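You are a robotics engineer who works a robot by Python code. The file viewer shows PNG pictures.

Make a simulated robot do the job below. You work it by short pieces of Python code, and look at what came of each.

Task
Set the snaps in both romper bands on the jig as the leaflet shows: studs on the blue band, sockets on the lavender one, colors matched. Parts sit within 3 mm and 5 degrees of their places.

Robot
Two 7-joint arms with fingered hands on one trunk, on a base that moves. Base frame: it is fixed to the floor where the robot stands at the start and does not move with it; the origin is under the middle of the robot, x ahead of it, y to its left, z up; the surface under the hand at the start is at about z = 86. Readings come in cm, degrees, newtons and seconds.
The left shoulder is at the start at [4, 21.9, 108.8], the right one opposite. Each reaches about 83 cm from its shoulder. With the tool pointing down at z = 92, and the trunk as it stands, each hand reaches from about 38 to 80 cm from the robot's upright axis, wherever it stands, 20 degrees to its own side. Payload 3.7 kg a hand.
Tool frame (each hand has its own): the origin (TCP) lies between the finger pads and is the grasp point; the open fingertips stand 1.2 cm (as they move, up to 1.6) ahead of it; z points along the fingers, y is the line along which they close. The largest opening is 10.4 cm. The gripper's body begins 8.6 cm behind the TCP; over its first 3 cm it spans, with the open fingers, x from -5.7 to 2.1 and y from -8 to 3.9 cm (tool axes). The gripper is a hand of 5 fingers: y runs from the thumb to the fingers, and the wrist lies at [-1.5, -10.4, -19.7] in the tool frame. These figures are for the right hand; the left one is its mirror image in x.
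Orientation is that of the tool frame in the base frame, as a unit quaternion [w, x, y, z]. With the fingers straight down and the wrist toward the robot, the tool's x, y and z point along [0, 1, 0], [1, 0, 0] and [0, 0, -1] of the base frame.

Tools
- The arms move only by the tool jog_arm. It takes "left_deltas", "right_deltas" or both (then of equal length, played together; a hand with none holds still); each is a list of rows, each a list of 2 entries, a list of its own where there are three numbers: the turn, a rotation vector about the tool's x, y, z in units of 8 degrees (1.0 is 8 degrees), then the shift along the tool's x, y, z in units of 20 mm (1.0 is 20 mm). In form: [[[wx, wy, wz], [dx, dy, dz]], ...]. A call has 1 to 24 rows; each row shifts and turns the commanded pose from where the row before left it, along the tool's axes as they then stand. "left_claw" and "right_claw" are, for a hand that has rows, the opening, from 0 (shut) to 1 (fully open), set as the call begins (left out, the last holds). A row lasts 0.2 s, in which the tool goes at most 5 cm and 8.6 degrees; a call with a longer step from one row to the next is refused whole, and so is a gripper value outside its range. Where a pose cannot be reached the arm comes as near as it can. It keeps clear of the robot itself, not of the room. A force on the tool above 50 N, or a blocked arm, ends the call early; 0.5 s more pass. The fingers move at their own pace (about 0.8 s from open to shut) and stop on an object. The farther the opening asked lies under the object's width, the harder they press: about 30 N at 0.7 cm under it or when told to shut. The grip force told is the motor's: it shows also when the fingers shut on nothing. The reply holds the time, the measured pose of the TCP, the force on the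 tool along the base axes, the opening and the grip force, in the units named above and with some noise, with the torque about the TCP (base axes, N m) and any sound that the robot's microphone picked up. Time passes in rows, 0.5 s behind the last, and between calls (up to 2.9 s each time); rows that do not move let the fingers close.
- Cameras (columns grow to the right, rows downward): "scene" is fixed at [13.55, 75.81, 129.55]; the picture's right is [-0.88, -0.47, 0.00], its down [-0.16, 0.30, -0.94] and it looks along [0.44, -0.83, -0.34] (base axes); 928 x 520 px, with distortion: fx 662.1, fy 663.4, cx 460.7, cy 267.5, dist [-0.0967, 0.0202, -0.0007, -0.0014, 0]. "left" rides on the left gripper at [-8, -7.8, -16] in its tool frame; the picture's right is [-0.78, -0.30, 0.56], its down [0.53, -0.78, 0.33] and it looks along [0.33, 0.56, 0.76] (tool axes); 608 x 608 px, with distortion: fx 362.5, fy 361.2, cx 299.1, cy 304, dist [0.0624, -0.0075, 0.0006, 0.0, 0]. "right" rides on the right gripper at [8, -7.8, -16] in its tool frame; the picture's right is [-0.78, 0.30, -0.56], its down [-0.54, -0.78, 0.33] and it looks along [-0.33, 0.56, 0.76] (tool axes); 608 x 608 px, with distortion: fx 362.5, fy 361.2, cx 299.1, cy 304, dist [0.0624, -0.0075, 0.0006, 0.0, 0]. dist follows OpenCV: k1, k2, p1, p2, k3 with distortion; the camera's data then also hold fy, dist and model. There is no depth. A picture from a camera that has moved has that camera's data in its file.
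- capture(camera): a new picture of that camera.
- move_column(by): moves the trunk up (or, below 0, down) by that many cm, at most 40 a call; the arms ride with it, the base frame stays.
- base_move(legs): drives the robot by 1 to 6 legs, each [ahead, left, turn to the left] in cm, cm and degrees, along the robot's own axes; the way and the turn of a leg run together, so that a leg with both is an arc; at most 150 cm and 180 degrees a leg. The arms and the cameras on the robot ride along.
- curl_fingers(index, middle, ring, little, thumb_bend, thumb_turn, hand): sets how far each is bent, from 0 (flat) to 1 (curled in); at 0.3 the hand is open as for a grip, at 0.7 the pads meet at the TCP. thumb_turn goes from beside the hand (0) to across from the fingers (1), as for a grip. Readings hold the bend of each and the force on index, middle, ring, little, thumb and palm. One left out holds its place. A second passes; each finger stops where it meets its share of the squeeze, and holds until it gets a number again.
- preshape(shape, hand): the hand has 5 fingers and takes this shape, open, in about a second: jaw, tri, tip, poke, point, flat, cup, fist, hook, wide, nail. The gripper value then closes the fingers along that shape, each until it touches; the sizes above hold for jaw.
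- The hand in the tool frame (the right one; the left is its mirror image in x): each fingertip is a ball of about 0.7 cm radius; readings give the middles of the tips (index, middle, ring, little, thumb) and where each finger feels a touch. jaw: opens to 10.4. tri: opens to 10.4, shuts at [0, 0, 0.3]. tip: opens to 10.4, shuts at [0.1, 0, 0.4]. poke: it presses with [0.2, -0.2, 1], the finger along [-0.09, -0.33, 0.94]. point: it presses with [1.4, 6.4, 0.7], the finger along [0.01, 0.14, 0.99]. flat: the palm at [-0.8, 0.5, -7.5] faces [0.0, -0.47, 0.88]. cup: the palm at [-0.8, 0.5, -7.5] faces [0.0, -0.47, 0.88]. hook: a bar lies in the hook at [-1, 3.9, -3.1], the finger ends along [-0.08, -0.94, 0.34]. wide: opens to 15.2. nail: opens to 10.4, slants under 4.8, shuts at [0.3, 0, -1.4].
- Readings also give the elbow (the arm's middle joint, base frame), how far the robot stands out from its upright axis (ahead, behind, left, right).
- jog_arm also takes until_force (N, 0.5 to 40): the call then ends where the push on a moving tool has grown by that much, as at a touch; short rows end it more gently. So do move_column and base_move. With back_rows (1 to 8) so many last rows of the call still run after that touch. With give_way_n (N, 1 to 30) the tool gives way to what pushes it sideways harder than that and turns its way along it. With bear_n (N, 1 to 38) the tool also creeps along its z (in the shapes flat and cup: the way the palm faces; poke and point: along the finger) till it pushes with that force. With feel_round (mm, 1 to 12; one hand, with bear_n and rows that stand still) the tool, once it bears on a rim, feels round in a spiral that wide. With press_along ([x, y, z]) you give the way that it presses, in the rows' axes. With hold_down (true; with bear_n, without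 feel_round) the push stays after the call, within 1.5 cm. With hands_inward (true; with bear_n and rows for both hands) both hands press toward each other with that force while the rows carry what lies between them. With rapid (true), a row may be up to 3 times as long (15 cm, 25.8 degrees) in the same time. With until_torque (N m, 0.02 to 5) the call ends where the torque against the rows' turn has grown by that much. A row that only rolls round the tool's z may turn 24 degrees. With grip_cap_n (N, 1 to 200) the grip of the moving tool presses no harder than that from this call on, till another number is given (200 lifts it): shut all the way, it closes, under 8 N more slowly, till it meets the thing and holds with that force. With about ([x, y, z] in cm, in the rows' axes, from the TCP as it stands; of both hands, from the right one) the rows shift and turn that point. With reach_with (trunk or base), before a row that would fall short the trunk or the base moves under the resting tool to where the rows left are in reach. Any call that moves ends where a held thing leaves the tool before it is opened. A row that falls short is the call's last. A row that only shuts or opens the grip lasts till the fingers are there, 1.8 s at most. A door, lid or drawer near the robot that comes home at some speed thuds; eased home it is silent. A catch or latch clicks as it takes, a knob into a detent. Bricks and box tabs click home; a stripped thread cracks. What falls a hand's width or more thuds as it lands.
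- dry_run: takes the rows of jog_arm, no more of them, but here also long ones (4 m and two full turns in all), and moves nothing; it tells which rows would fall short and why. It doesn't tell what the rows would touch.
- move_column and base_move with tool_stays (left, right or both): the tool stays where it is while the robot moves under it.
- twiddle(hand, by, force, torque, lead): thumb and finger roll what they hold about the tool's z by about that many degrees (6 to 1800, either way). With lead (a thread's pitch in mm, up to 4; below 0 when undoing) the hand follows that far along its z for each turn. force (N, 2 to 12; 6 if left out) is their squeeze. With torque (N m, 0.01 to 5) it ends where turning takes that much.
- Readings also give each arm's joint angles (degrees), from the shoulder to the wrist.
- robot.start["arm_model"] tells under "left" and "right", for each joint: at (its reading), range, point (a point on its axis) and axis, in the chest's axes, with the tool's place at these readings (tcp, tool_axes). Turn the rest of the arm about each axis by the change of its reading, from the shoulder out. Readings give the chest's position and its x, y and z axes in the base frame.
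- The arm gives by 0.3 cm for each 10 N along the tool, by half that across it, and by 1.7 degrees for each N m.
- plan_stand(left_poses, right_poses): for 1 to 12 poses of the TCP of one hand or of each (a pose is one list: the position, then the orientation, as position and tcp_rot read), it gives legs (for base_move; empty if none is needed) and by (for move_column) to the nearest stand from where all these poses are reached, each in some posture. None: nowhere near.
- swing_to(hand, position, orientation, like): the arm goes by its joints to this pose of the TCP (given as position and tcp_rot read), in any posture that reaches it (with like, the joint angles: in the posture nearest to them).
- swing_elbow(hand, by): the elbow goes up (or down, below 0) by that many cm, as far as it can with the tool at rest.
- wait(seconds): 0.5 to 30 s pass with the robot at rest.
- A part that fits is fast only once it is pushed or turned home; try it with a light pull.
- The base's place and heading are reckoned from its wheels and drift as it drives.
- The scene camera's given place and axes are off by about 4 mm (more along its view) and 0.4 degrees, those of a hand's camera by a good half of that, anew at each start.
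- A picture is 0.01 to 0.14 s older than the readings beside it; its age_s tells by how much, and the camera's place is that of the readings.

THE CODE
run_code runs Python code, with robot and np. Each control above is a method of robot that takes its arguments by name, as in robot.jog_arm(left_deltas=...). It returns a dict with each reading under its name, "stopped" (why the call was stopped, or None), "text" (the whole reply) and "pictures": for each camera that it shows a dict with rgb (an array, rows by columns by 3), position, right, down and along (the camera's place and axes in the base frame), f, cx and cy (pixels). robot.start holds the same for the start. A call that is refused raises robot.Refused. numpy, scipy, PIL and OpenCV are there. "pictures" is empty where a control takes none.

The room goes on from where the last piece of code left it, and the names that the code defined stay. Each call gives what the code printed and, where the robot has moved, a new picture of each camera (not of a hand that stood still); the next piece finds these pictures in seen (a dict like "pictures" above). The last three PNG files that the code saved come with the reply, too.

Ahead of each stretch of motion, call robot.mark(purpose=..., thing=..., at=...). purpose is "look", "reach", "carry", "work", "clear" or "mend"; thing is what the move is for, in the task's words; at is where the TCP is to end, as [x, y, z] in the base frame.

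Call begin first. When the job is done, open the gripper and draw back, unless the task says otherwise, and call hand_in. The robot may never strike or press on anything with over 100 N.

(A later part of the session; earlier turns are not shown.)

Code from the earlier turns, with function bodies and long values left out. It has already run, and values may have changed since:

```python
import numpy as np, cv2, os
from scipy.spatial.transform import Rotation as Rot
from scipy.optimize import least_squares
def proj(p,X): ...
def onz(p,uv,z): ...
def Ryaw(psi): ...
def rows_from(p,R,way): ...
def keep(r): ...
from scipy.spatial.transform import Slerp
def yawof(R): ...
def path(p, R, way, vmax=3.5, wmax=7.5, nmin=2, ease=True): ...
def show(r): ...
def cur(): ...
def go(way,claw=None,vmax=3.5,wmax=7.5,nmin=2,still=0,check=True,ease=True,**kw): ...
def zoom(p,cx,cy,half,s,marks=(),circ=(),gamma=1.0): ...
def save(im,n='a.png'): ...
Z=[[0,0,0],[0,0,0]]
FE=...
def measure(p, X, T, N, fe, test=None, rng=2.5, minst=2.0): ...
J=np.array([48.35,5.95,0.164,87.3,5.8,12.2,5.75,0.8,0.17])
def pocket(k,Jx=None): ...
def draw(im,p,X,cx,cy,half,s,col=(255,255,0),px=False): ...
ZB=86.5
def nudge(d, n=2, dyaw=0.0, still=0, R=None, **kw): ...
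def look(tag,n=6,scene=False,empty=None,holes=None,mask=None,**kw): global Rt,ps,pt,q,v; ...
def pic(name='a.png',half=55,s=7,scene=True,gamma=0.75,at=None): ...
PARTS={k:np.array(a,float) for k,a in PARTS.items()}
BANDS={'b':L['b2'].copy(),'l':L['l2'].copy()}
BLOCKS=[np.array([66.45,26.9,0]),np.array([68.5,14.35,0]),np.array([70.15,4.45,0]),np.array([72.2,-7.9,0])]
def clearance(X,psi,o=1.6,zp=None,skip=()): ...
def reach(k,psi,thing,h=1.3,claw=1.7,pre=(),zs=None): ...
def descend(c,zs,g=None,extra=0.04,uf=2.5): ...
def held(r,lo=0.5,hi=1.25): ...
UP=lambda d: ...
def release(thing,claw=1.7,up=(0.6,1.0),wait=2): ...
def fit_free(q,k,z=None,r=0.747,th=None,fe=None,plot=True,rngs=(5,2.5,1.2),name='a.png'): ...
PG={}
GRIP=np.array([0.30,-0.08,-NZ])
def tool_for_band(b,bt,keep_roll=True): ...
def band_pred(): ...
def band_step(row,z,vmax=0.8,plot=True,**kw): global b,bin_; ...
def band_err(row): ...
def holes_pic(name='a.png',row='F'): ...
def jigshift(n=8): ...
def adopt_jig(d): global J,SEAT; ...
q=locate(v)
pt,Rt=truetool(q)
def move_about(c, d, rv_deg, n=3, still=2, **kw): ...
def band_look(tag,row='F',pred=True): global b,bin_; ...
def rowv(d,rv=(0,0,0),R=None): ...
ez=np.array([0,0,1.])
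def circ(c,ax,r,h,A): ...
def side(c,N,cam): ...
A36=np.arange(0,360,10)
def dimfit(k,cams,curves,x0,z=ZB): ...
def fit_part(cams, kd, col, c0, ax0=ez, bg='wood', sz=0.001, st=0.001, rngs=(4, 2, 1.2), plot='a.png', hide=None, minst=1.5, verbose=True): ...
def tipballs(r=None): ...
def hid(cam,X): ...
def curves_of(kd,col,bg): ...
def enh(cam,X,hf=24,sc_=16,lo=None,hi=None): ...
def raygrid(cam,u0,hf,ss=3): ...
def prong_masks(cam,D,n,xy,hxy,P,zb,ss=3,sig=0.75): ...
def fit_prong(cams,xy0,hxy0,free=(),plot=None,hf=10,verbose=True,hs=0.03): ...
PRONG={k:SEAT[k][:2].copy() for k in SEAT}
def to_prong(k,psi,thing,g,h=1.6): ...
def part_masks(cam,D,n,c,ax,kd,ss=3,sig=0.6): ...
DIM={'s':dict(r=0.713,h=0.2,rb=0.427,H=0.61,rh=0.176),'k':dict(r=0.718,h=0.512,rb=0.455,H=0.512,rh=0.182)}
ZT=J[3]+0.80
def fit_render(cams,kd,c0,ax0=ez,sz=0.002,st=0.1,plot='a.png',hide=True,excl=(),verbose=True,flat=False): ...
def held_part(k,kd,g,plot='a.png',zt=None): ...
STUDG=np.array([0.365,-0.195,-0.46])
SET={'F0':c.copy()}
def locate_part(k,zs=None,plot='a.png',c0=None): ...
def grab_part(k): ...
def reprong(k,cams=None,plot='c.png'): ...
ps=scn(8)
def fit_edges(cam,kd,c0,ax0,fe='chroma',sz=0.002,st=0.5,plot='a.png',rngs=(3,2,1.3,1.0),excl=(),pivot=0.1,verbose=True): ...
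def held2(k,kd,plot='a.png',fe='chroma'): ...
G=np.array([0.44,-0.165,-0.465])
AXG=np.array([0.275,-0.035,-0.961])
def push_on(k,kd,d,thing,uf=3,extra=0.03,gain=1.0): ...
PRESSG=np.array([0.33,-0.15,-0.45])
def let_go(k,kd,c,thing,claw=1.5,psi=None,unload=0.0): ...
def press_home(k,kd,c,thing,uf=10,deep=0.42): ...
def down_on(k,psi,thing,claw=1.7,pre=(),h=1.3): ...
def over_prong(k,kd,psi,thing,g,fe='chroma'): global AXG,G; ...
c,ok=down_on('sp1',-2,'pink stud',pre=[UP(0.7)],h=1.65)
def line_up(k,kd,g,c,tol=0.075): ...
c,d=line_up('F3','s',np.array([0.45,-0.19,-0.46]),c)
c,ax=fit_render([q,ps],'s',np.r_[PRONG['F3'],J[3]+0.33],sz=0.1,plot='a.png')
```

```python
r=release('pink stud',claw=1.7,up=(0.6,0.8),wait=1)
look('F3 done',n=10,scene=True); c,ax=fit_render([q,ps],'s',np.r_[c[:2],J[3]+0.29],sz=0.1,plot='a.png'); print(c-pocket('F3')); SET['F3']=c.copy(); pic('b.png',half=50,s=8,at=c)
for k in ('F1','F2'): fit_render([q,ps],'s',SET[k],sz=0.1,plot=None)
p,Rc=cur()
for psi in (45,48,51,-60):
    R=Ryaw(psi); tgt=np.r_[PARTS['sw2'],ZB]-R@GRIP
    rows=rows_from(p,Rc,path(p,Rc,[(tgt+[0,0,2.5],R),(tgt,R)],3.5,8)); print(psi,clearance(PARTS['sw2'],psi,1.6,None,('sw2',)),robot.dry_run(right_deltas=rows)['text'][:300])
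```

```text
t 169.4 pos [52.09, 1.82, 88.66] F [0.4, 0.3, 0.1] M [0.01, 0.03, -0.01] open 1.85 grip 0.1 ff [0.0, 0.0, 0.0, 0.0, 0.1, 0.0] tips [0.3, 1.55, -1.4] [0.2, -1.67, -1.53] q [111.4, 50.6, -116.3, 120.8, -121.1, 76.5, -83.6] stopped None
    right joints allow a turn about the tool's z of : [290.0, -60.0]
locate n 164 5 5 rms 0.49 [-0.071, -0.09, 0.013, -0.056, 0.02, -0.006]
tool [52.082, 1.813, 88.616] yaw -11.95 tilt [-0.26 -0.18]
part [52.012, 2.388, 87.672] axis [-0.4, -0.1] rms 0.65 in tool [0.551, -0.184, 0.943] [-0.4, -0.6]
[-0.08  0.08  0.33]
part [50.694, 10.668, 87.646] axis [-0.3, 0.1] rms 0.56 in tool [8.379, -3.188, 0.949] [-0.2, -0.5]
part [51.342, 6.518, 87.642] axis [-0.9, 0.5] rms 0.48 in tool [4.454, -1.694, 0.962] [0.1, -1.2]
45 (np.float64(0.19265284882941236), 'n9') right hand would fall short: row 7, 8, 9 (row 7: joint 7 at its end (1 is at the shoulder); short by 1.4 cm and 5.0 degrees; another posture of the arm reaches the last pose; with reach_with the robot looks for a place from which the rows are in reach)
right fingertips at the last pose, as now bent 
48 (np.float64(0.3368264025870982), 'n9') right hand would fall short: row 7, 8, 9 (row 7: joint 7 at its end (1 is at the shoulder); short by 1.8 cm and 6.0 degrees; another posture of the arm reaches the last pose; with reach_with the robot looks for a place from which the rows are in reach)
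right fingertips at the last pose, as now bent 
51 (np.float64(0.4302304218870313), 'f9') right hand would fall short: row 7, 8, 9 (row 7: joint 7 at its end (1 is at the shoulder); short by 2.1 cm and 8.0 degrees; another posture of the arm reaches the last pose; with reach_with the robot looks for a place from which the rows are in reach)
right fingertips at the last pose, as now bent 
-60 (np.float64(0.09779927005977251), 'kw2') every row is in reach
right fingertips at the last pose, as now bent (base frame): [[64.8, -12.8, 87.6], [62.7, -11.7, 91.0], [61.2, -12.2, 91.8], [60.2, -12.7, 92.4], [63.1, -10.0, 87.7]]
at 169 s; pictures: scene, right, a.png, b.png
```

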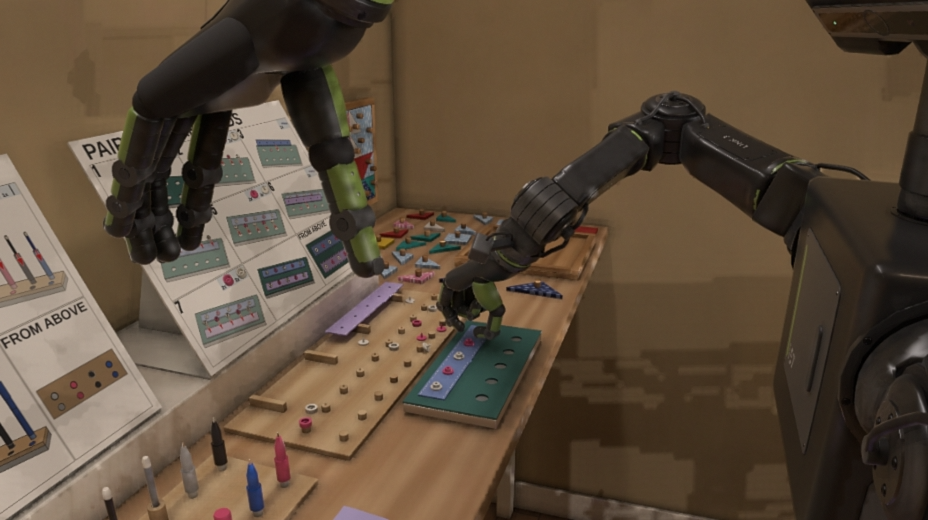

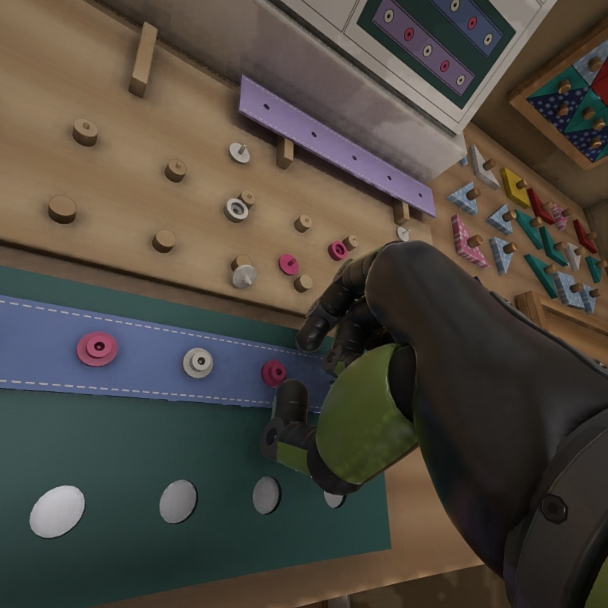

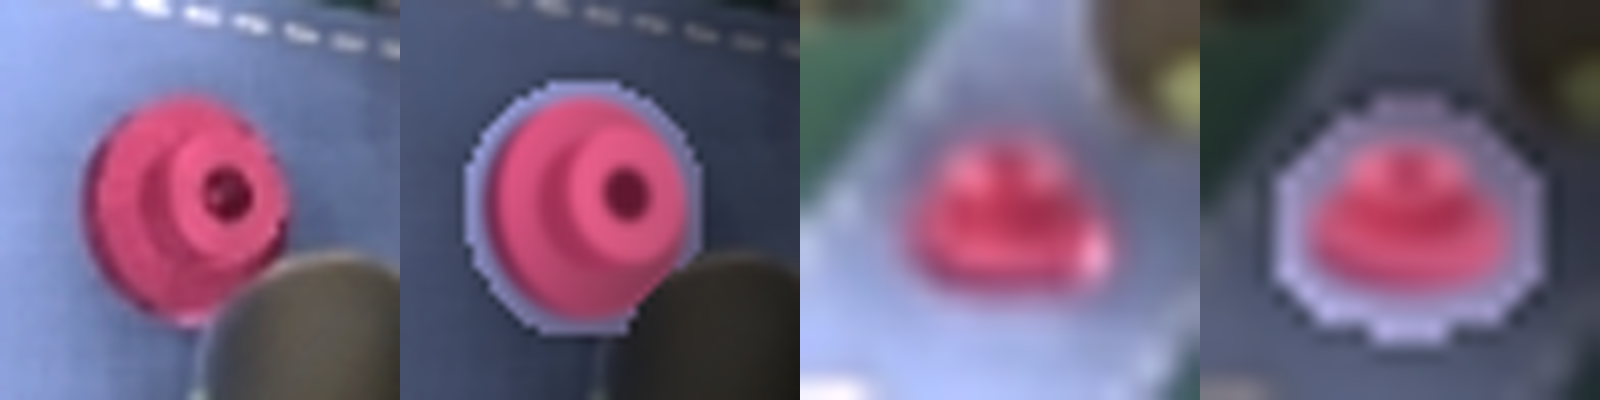

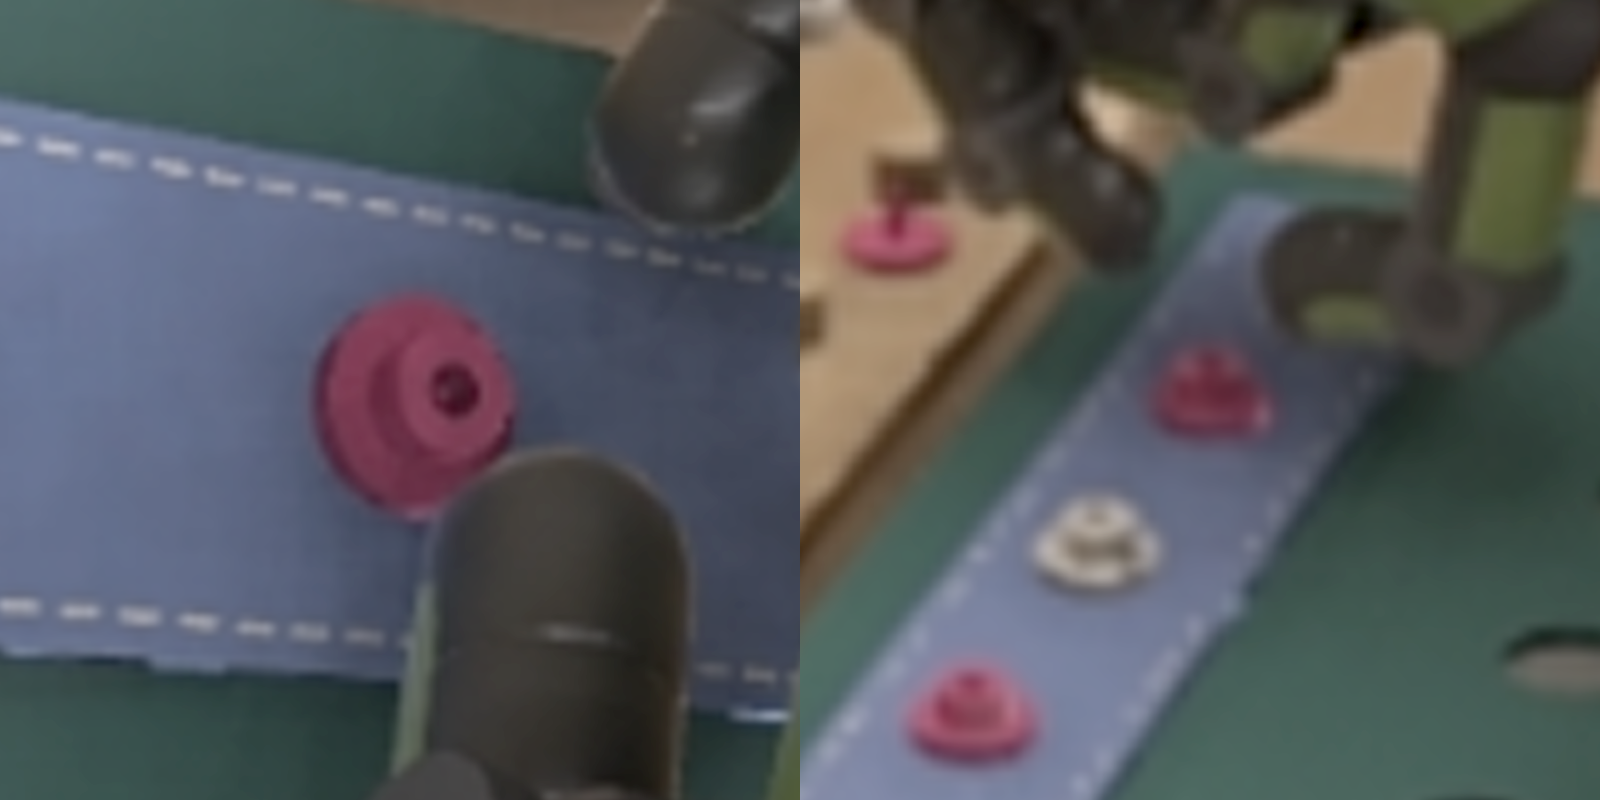

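```python
GRIP0=GRIP.copy(); GRIP=np.array([0.35,-0.08,-0.46])
try:
    c,ok=down_on('sw2',-60,'white stud',claw=1.6,h=1.4); print(ok)
finally: GRIP=GRIP0.copy()
pic('b.png')
```

```text
t 171.4 pos [63.5, -11.49, 87.69] F [0.3, 0.2, 0.7] M [0.0, -0.01, 0.05] open 1.64 grip 0.1 ff [0.0, 0.0, 0.0, 0.0, 0.0, 0.0] tips [0.3, 1.55, -1.4] [0.21, -1.55, -1.45] q [105.5, 44.2, -117.0, 83.2, -112.8, 86.3, -70.8] stopped None
    right joints allow a turn about the tool's z of : [70.0, -80.0]
locate n 0 2 3 rms 0.57 [0.023, 0.028, -0.046, -0.051, -0.079, -0.078]
tool [63.592, -11.524, 87.559] yaw -59.96 tilt [ 0.18 -0.19]
part [64.118, -11.232, 86.5] axis [-0.0, 0.0] rms 0.59 in tool [0.6, 0.006, 1.06] [0.1, 0.2]
move [ 0.26  0.05 -1.52]
t 172.4 pos [63.89, -11.49, 86.0] F [-0.6, 0.3, 0.8] M [0.01, 0.0, 0.01] open 1.64 grip 0.1 ff [0.1, 0.0, 0.0, 0.0, 0.7, 0.0] tips [0.3, 1.55, -1.4] [0.21, -1.55, -1.45] q [103.7, 43.7, -117.3, 82.0, -113.6, 84.7, -70.3] stopped None
    right_touch : [None, None, None, None, [0.07, -1.4, -0.7]]
    right joints allow a turn about the tool's z of : [70.0, -80.0]
locate n 0 2 3 rms 0.63 [-0.091, -0.023, -0.01, -0.115, -0.053, -0.097]
tool [63.937, -11.599, 86.01] yaw -59.93 tilt [ 0.19 -0.16]
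part [64.102, -11.222, 86.5] axis [0.0, -0.0] rms 0.70 in tool [0.333, -0.241, -0.491] [0.1, 0.2]
True
at 172 s; pictures: scene, right, a.png, b.png
```

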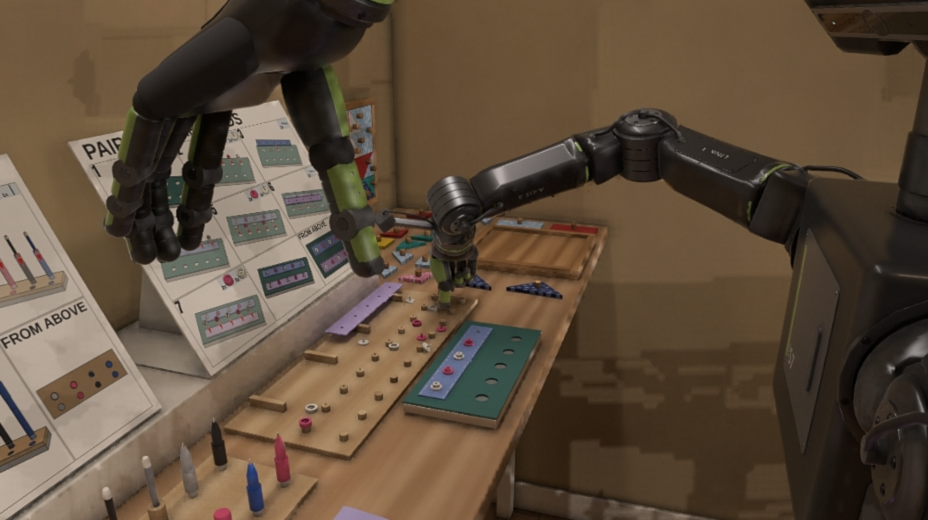

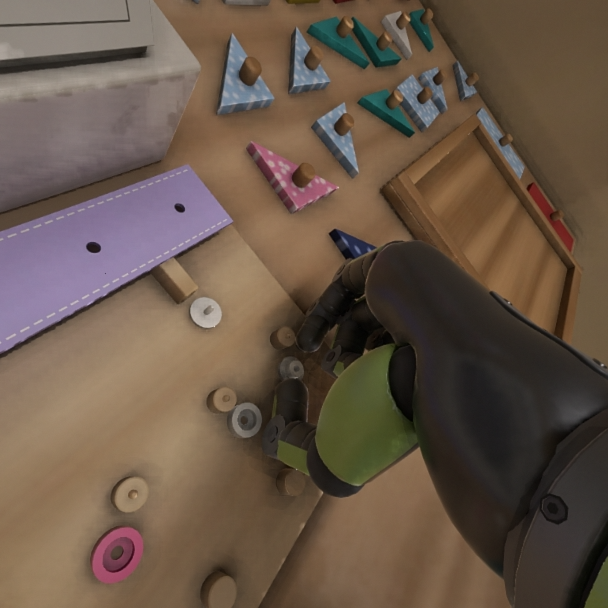

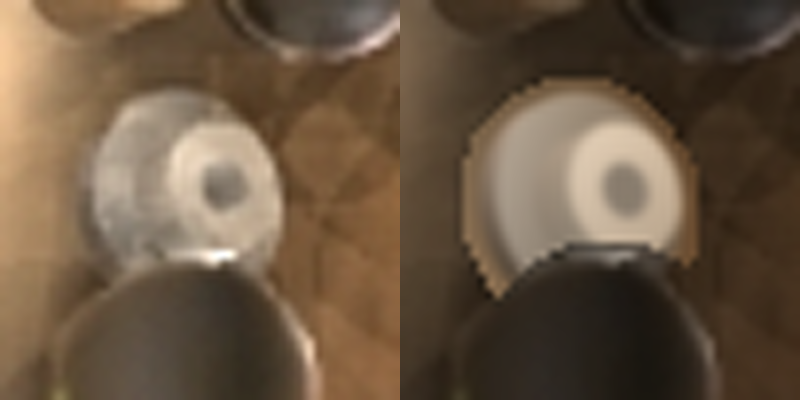

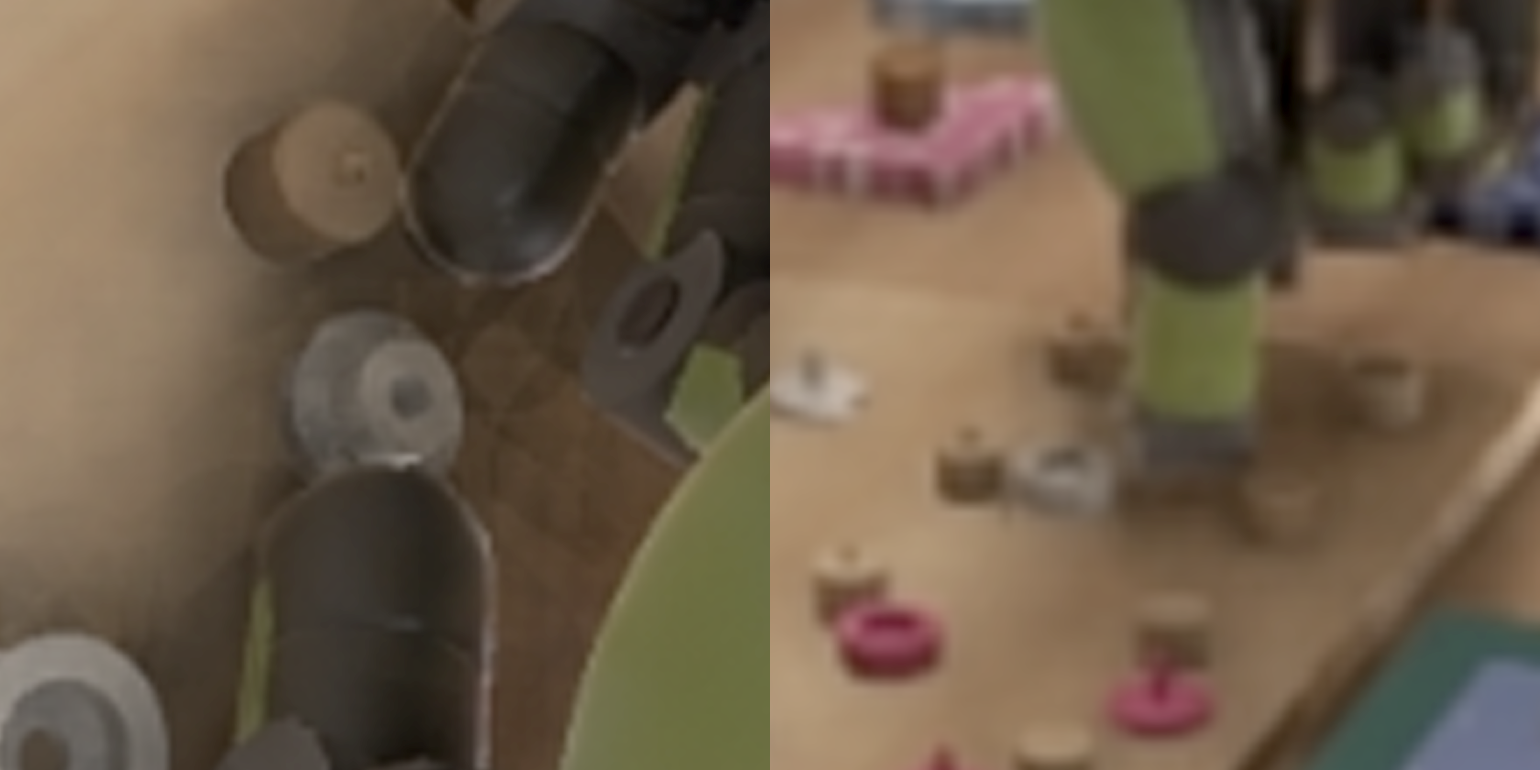

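```python
grab_part('sw2'); PRONG['F4']=pocket('F4')[:2].copy(); c,ax=over_prong('F4','s',-35,'white stud',STUDG)
```

```text
t 174.3 pos [63.9, -11.47, 86.01] F [0.2, -0.2, 1.8] M [0.02, -0.04, 0.03] open 0.85 grip 4.1 ff [5.0, 0.0, 0.0, 0.1, 4.7, 0.0] tips [0.34, 0.97, -1.44] [0.29, -1.38, -1.48] q [103.6, 43.6, -117.3, 81.9, -113.7, 84.6, -70.3] stopped None
    right_mean force : [-0.53, -0.24, 3.19]
    right_touch : [[0.4, 0.69, -0.77], None, None, None, [0.15, -0.84, -0.82]]
    right joints allow a turn about the tool's z of : [70.0, -80.0]
t 175.7 pos [63.02, -10.93, 89.19] F [-0.1, 0.5, 0.8] M [0.02, -0.01, 0.02] open 0.0 grip 0.9 ff [0.1, 0.0, 0.0, 0.0, 0.1, 0.1] tips [0.45, 0.51, -1.38] [0.19, -0.78, -1.51] q [107.2, 45.0, -116.0, 85.5, -112.6, 87.9, -72.1] stopped stopped in row 5 (right hand): the held thing left the tool; the commanded pose is now the measured one
    right joints allow a turn about the tool's z of : [70.0, -80.0]
    stopped in row 5 (right hand) : the held thing left the tool; the commanded pose is now the measured one
locate n 3 2 4 rms 0.91 [0.069, -0.094, -0.057, -0.023, 0.069, 0.03]
tool [63.124, -10.942, 89.187] yaw -58.25 tilt [-0.05 -0.12]
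Traceback (most recent call last):
  File "code125", line 1, in <module>
    grab_part('sw2'); PRONG['F4']=pocket('F4')[:2].copy(); c,ax=over_prong('F4','s',-35,'white stud',STUDG)
                                                                ~~~~~~~~~~^^^^^^^^^^^^^^^^^^^^^^^^^^^^^^^^^
  File "code121", line 9, in over_prong
    if not held(r,0.5,1.6): raise RuntimeError('hold changed')
                            ^^^^^^^^^^^^^^^^^^^^^^^^^^^^^^^^^^
RuntimeError: hold changed
at 176 s; pictures: scene, right, b.png
```

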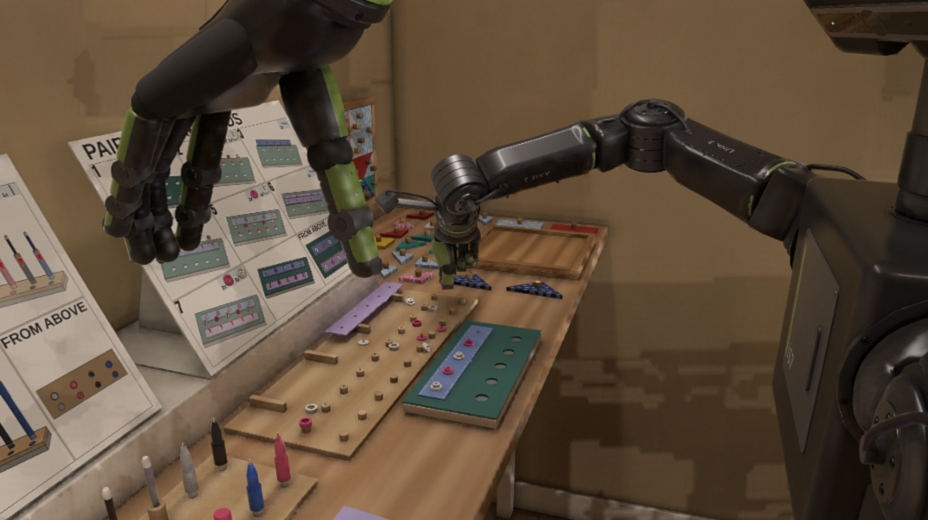

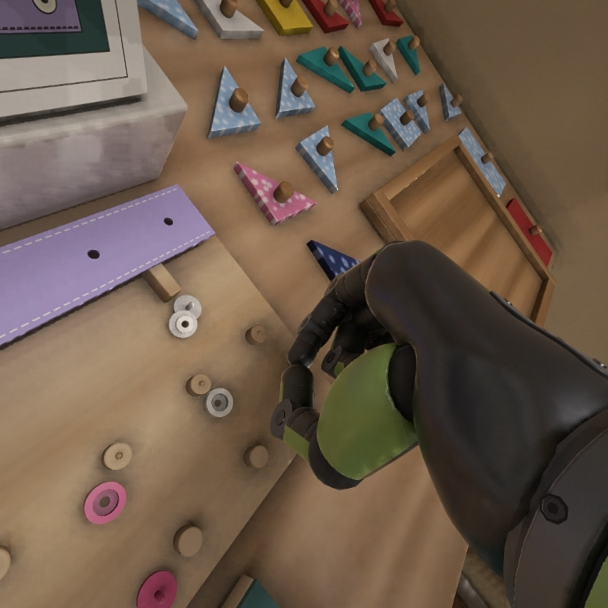

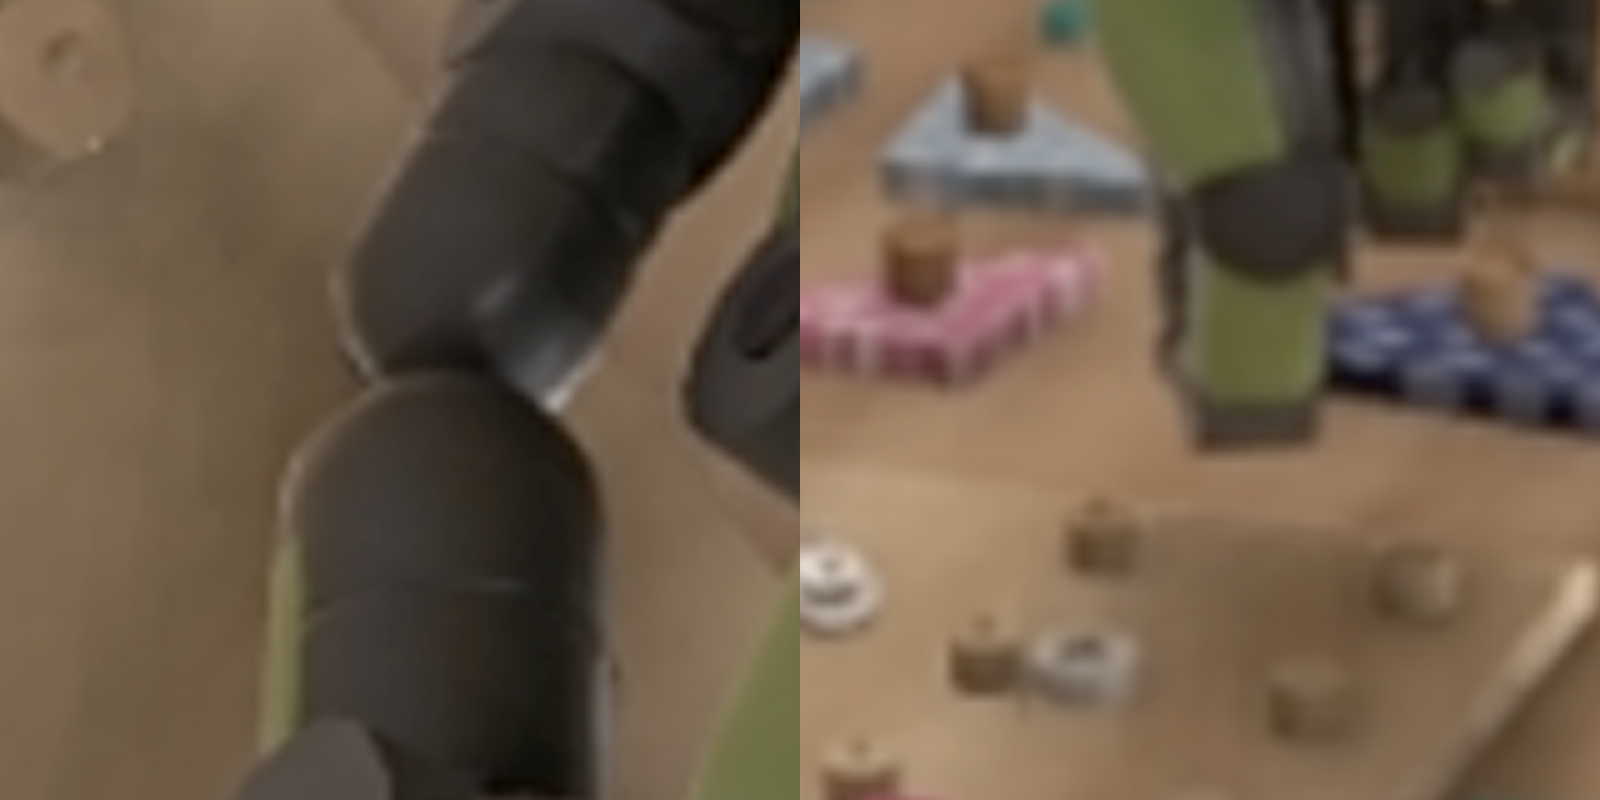

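```python
look('drop',n=14,scene=True,skip=['w2'])
X=onz(q,[184,318],86.9); X=np.array(X).reshape(-1); print(X)
u=proj(q,X)[0]; a=zoom(q,u[0],u[1],40,10,gamma=0.9); u=proj(ps,X)[0]; b_=zoom(ps,u[0],u[1],20,20,gamma=0.9); save(np.hstack([a,b_]),'b.png')
print(BLOCKS,BANDS,PARTS['w2'])
```

```text
locate n 3 2 3 rms 0.74 [0.067, -0.104, -0.053, 0.014, 0.061, 0.048]
tool [63.128, -10.942, 89.184] yaw -58.24 tilt [-0.05 -0.08]
[68.43 -8.35 86.9 ]
[array([66.45, 26.9 ,  0.  ]), array([68.5 , 14.35,  0.  ]), array([70.15,  4.45,  0.  ]), array([72.2, -7.9,  0. ])] {'l': array([72.02, -1.59, 87.89])} [68.73 -8.85]
at 176 s; pictures: b.png
```

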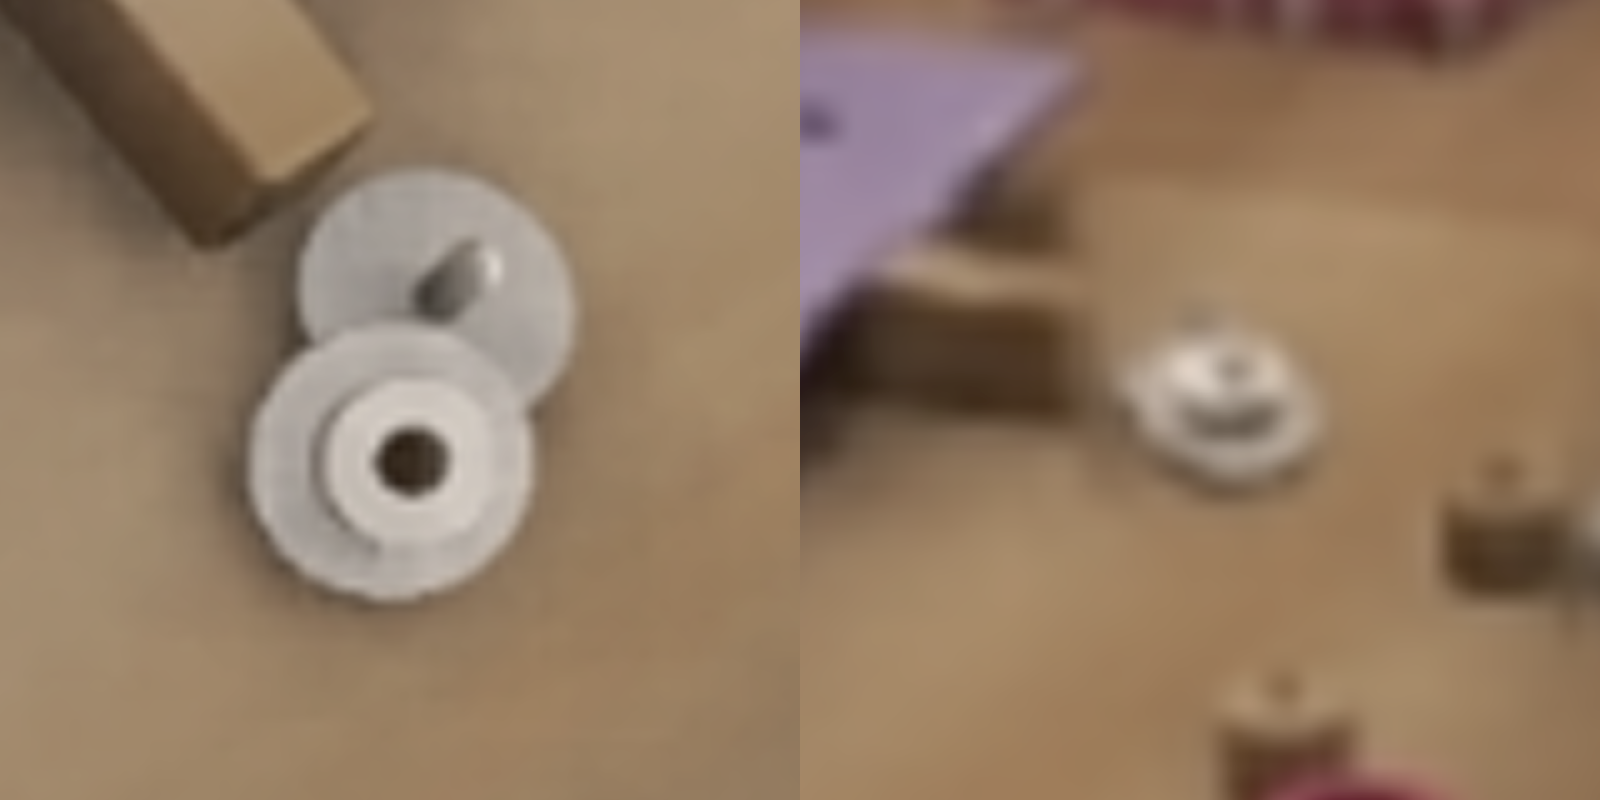

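```python
FE['greyn']=lambda c:120*(c[...,2]-c[...,0])/(c[...,0]+c[...,2]+10)
P=DIM['s']
def fit_lean(cams,c0,ax0):
    x=np.r_[c0[:2],ax0[:2]]
    def pose_(x):
        a=np.r_[x[2:],np.sqrt(1-x[2:]@x[2:])]; return np.r_[x[:2],ZB+P['r']*np.hypot(*x[2:])],a
    for rng in (4,2,1.2):
        Ms=[]
        for cam in cams:
            for r_,h_,fe,w in ((P['r'],P['h'],'lum',1),(P['rh'],P['H'],'dark',1)):
                c,a=pose_(x); m,n,ok=measure(cam,*circ(c,a,r_,h_,A36),fe,None,rng if r_>.3 else min(rng,2),4); Ms.append((cam,r_,h_,m,n,ok,w if cam is q else 0.25))
        f=lambda x: np.concatenate([w*((proj(cam,circ(*pose_(x),r_,h_,A36)[0])-m)*n).sum(1)[ok]/0.3 for cam,r_,h_,m,n,ok,w in Ms])
        s=least_squares(f,x,loss='cauchy' if rng<3 else 'soft_l1'); x=s.x
    return pose_(x)
c0=np.array(onz(q,[183.2,324],86.87)).reshape(-1)
cs,axs=fit_lean([q,ps],c0,np.array([-0.12,0.2])); print(cs,np.degrees(axs[:2]))
PARTS['w2']=np.array(onz(q,[187.6,308],86.75)).reshape(-1)[:2]; cw=fit_free(q,'w2',plot=False); PARTS['w2']=cw[:2].copy(); PG['w2'][:2]=cw[:2]
print('cap->stud',cs[:2]-cw[:2],np.degrees(np.arctan2(*(cs[:2]-cw[:2])[::-1])))
ims=[]
for cam,hf,s_ in ((q,30,12),(ps,15,24)):
    u=proj(cam,cs)[0]; a=zoom(cam,u[0],u[1],hf,s_)
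    for r_,h_ in ((P['r'],P['h']),(P['rb'],P['H']),(P['rh'],P['H'])): draw(a,cam,circ(cs,axs,r_,h_,A36)[0],u[0],u[1],hf,s_,(255,0,0))
    draw(a,cam,circ(cw,ez,0.747,0,A36)[0],u[0],u[1],hf,s_); draw(a,cam,cw+[0,0,0.82],u[0],u[1],hf,s_); ims.append(a)
save(np.hstack(ims),'b.png')
PG.pop('sw2',None)
for ang in (100,110,120,130):
  for dist in (1.2,1.6,2.0,2.6):
    X=cs[:2]+dist*np.array([np.cos(np.radians(ang)),np.sin(np.radians(ang))])
    res_=[(round(float(clearance(X,psi,1.6)[0]),2),psi) for psi in range(-99,20,4)]; print(ang,dist,X,sorted(res_)[-3:])
```

```text
[68.23 -8.18 86.73] [-13.14  13.09]
w2 [68.889, -8.889, 86.73] moved [ 0.03 -0.01] n 48 rms 0.66 in tool [5.98 1.29 2.45]
cap->stud [-0.66  0.7 ] 133.21428486131276
100 1.2 [68.02 -7.  ] [(-0.16, -91), (-0.1, -95), (-0.04, -99)]
100 1.6 [67.95 -6.61] [(0.01, -91), (0.07, -95), (0.15, -99)]
100 2.0 [67.88 -6.21] [(0.17, -91), (0.25, -95), (0.34, -99)]
100 2.6 [67.77 -5.62] [(0.41, -91), (0.5, -95), (0.62, -99)]
110 1.2 [67.82 -7.06] [(-0.06, -91), (0.01, -95), (0.09, -99)]
110 1.6 [67.68 -6.68] [(0.14, -91), (0.23, -95), (0.32, -99)]
110 2.0 [67.54 -6.31] [(0.34, -91), (0.44, -95), (0.55, -99)]
110 2.6 [67.34 -5.74] [(0.63, -91), (0.76, -95), (0.89, -99)]
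120 1.2 [67.63 -7.15] [(0.06, -91), (0.14, -95), (0.23, -99)]
120 1.6 [67.43 -6.8 ] [(0.3, -91), (0.39, -95), (0.49, -99)]
120 2.0 [67.23 -6.45] [(0.54, -91), (0.65, -95), (0.76, -99)]
120 2.6 [66.93 -5.93] [(0.65, -95), (0.76, -91), (0.76, -87)]
130 1.2 [67.45 -7.27] [(0.18, -91), (0.28, -95), (0.37, -99)]
130 1.6 [67.2  -6.96] [(0.46, -91), (0.55, -95), (0.65, -99)]
130 2.0 [66.94 -6.65] [(0.74, -91), (0.78, -99), (0.81, -95)]
130 2.6 [66.56 -6.19] [(0.46, -91), (0.56, -87), (0.57, -83)]
at 176 s; pictures: b.png
```

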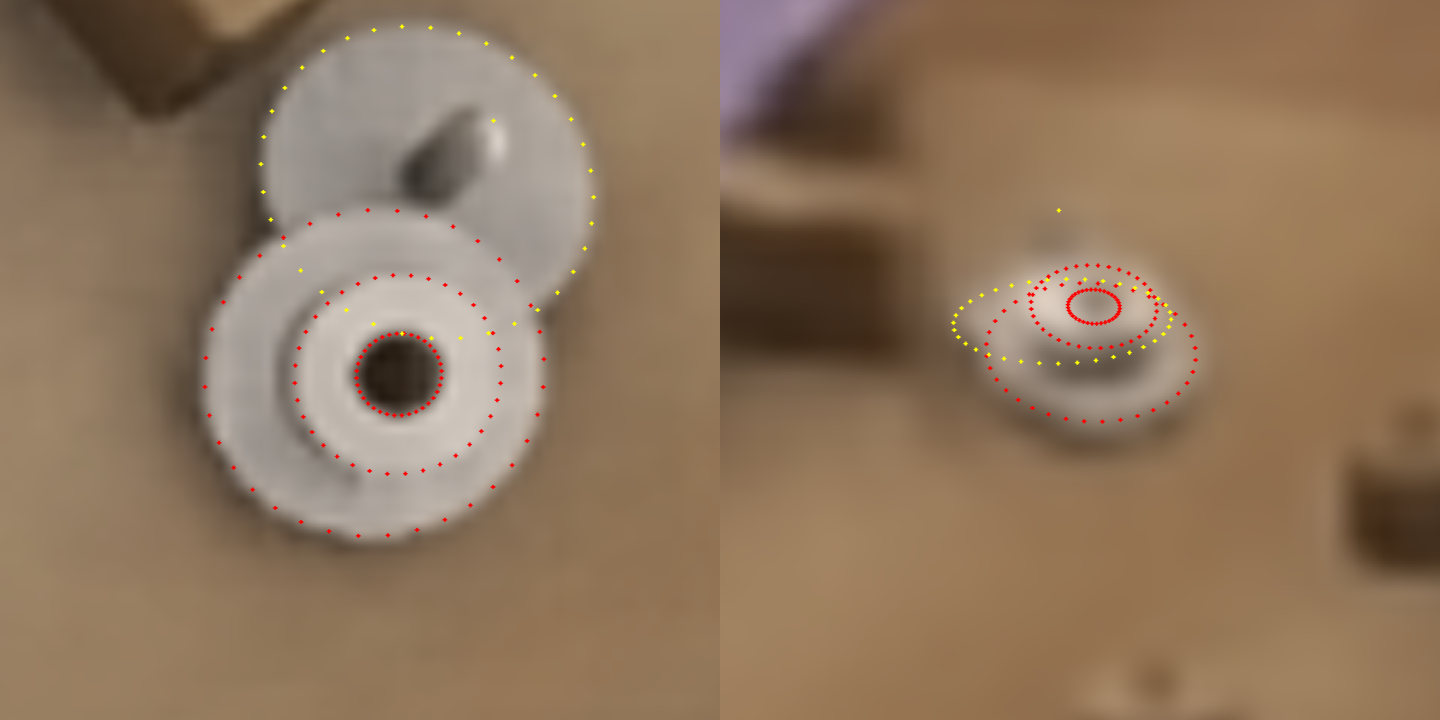

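```python
top=cs+0.61*axs; THB=np.array([0.3,-1.55,-0.47]); R=Ryaw(-84)
tgt=top+[0,0,0.9]-R@THB
robot.mark(purpose='mend',thing='white stud',at=[float(a) for a in top-R@THB])
p,Rc=cur(); r=go([(0.3*p+0.7*tgt+[0,0,0.6],Ryaw(-77)),(tgt,R)],claw=1.7/10.4,vmax=2.5)
look('mend hover',n=10,scene=True,skip=['w2']); print(Rt.T@(top-pt)); pic('b.png',half=60,s=7,at=top)
```

```text
t 177.2 pos [67.81, -9.68, 87.88] F [0.6, 0.2, -0.3] M [-0.01, 0.0, -0.03] open 1.71 grip 0.1 ff [0.0, 0.1, 0.0, 0.0, 0.0, 0.0] tips [0.31, 1.55, -1.34] [0.21, -1.63, -1.52] q [98.6, 26.7, -113.5, 51.4, -105.0, 95.7, -64.2] stopped None
    right joints allow a turn about the tool's z of : [20.0, -100.0]
locate n 12 3 1 rms 1.27 [0.023, -0.065, 0.01, 0.002, 0.024, -0.155]
tool [67.902, -9.686, 87.875] yaw -84.3 tilt [0.13 0.05]
[ 0.35 -1.61  0.57]
at 177 s; pictures: scene, right, b.png
```

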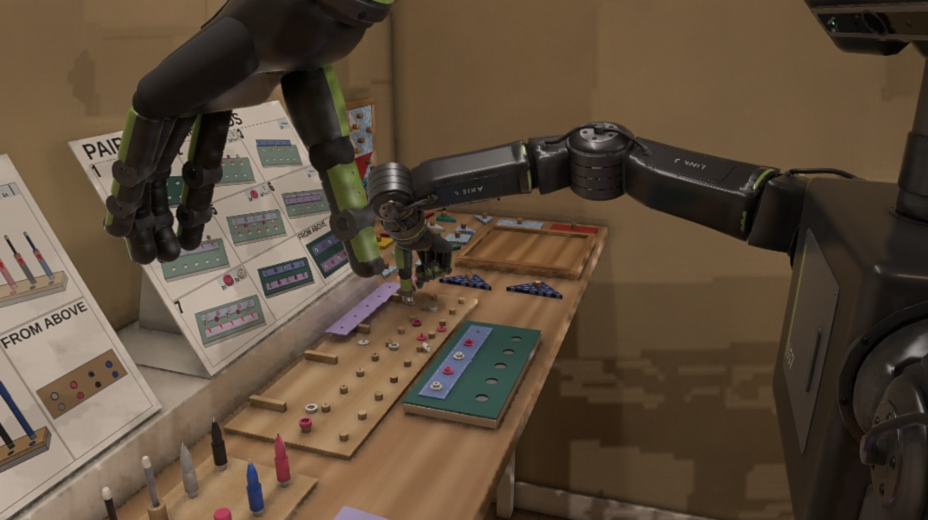

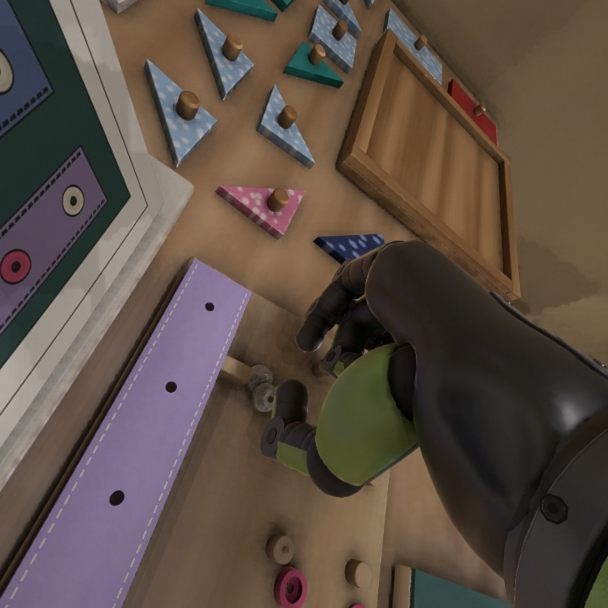

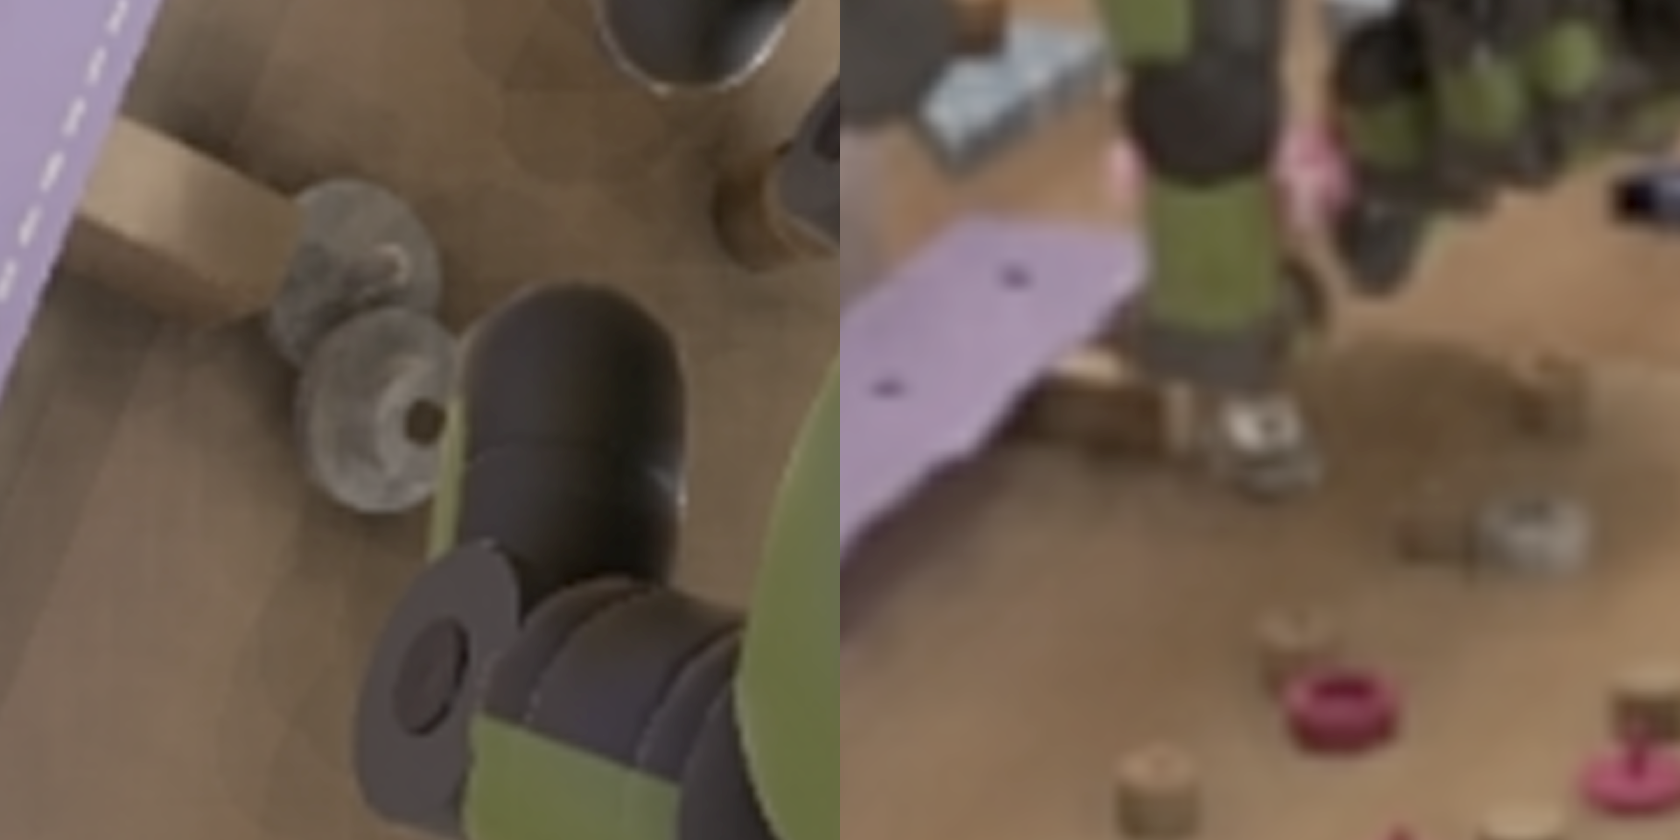

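```python
d=top-(pt+Rt@[0.3,-1.6,-0.47]); print(d)
rows=[rowv(np.r_[d[:2],d[2]*0.55]),rowv([0,0,d[2]*0.3]),rowv([0,0,d[2]*0.15-0.06])]
r=keep(robot.jog_arm(right_deltas=rows,until_force=3)); show(r)
look('mend touch',n=10,scene=True,skip=['w2']); print(Rt.T@(top-pt)); pic('b.png',half=45,s=9,at=top)
```

```text
[ 0.05  0.02 -1.04]
t 178.1 pos [67.92, -9.65, 86.84] F [0.3, -0.1, 1.2] M [0.04, -0.01, -0.01] open 1.72 grip 0.0 ff [0.0, 0.0, 0.1, 0.0, 1.6, 0.0] tips [0.31, 1.55, -1.34] [0.14, -1.58, -1.53] q [97.6, 26.5, -113.7, 51.1, -105.3, 94.7, -63.7] stopped None
    right_touch : [None, None, None, None, [0.48, -1.4, -0.77]]
    right joints allow a turn about the tool's z of : [20.0, -100.0]
locate n 11 3 1 rms 0.81 [0.023, -0.045, 0.087, 0.036, 0.057, -0.073]
tool [67.976, -9.667, 86.859] yaw -84.21 tilt [0.24 0.05]
[ 0.28 -1.6  -0.45]
at 178 s; pictures: scene, right, b.png
```

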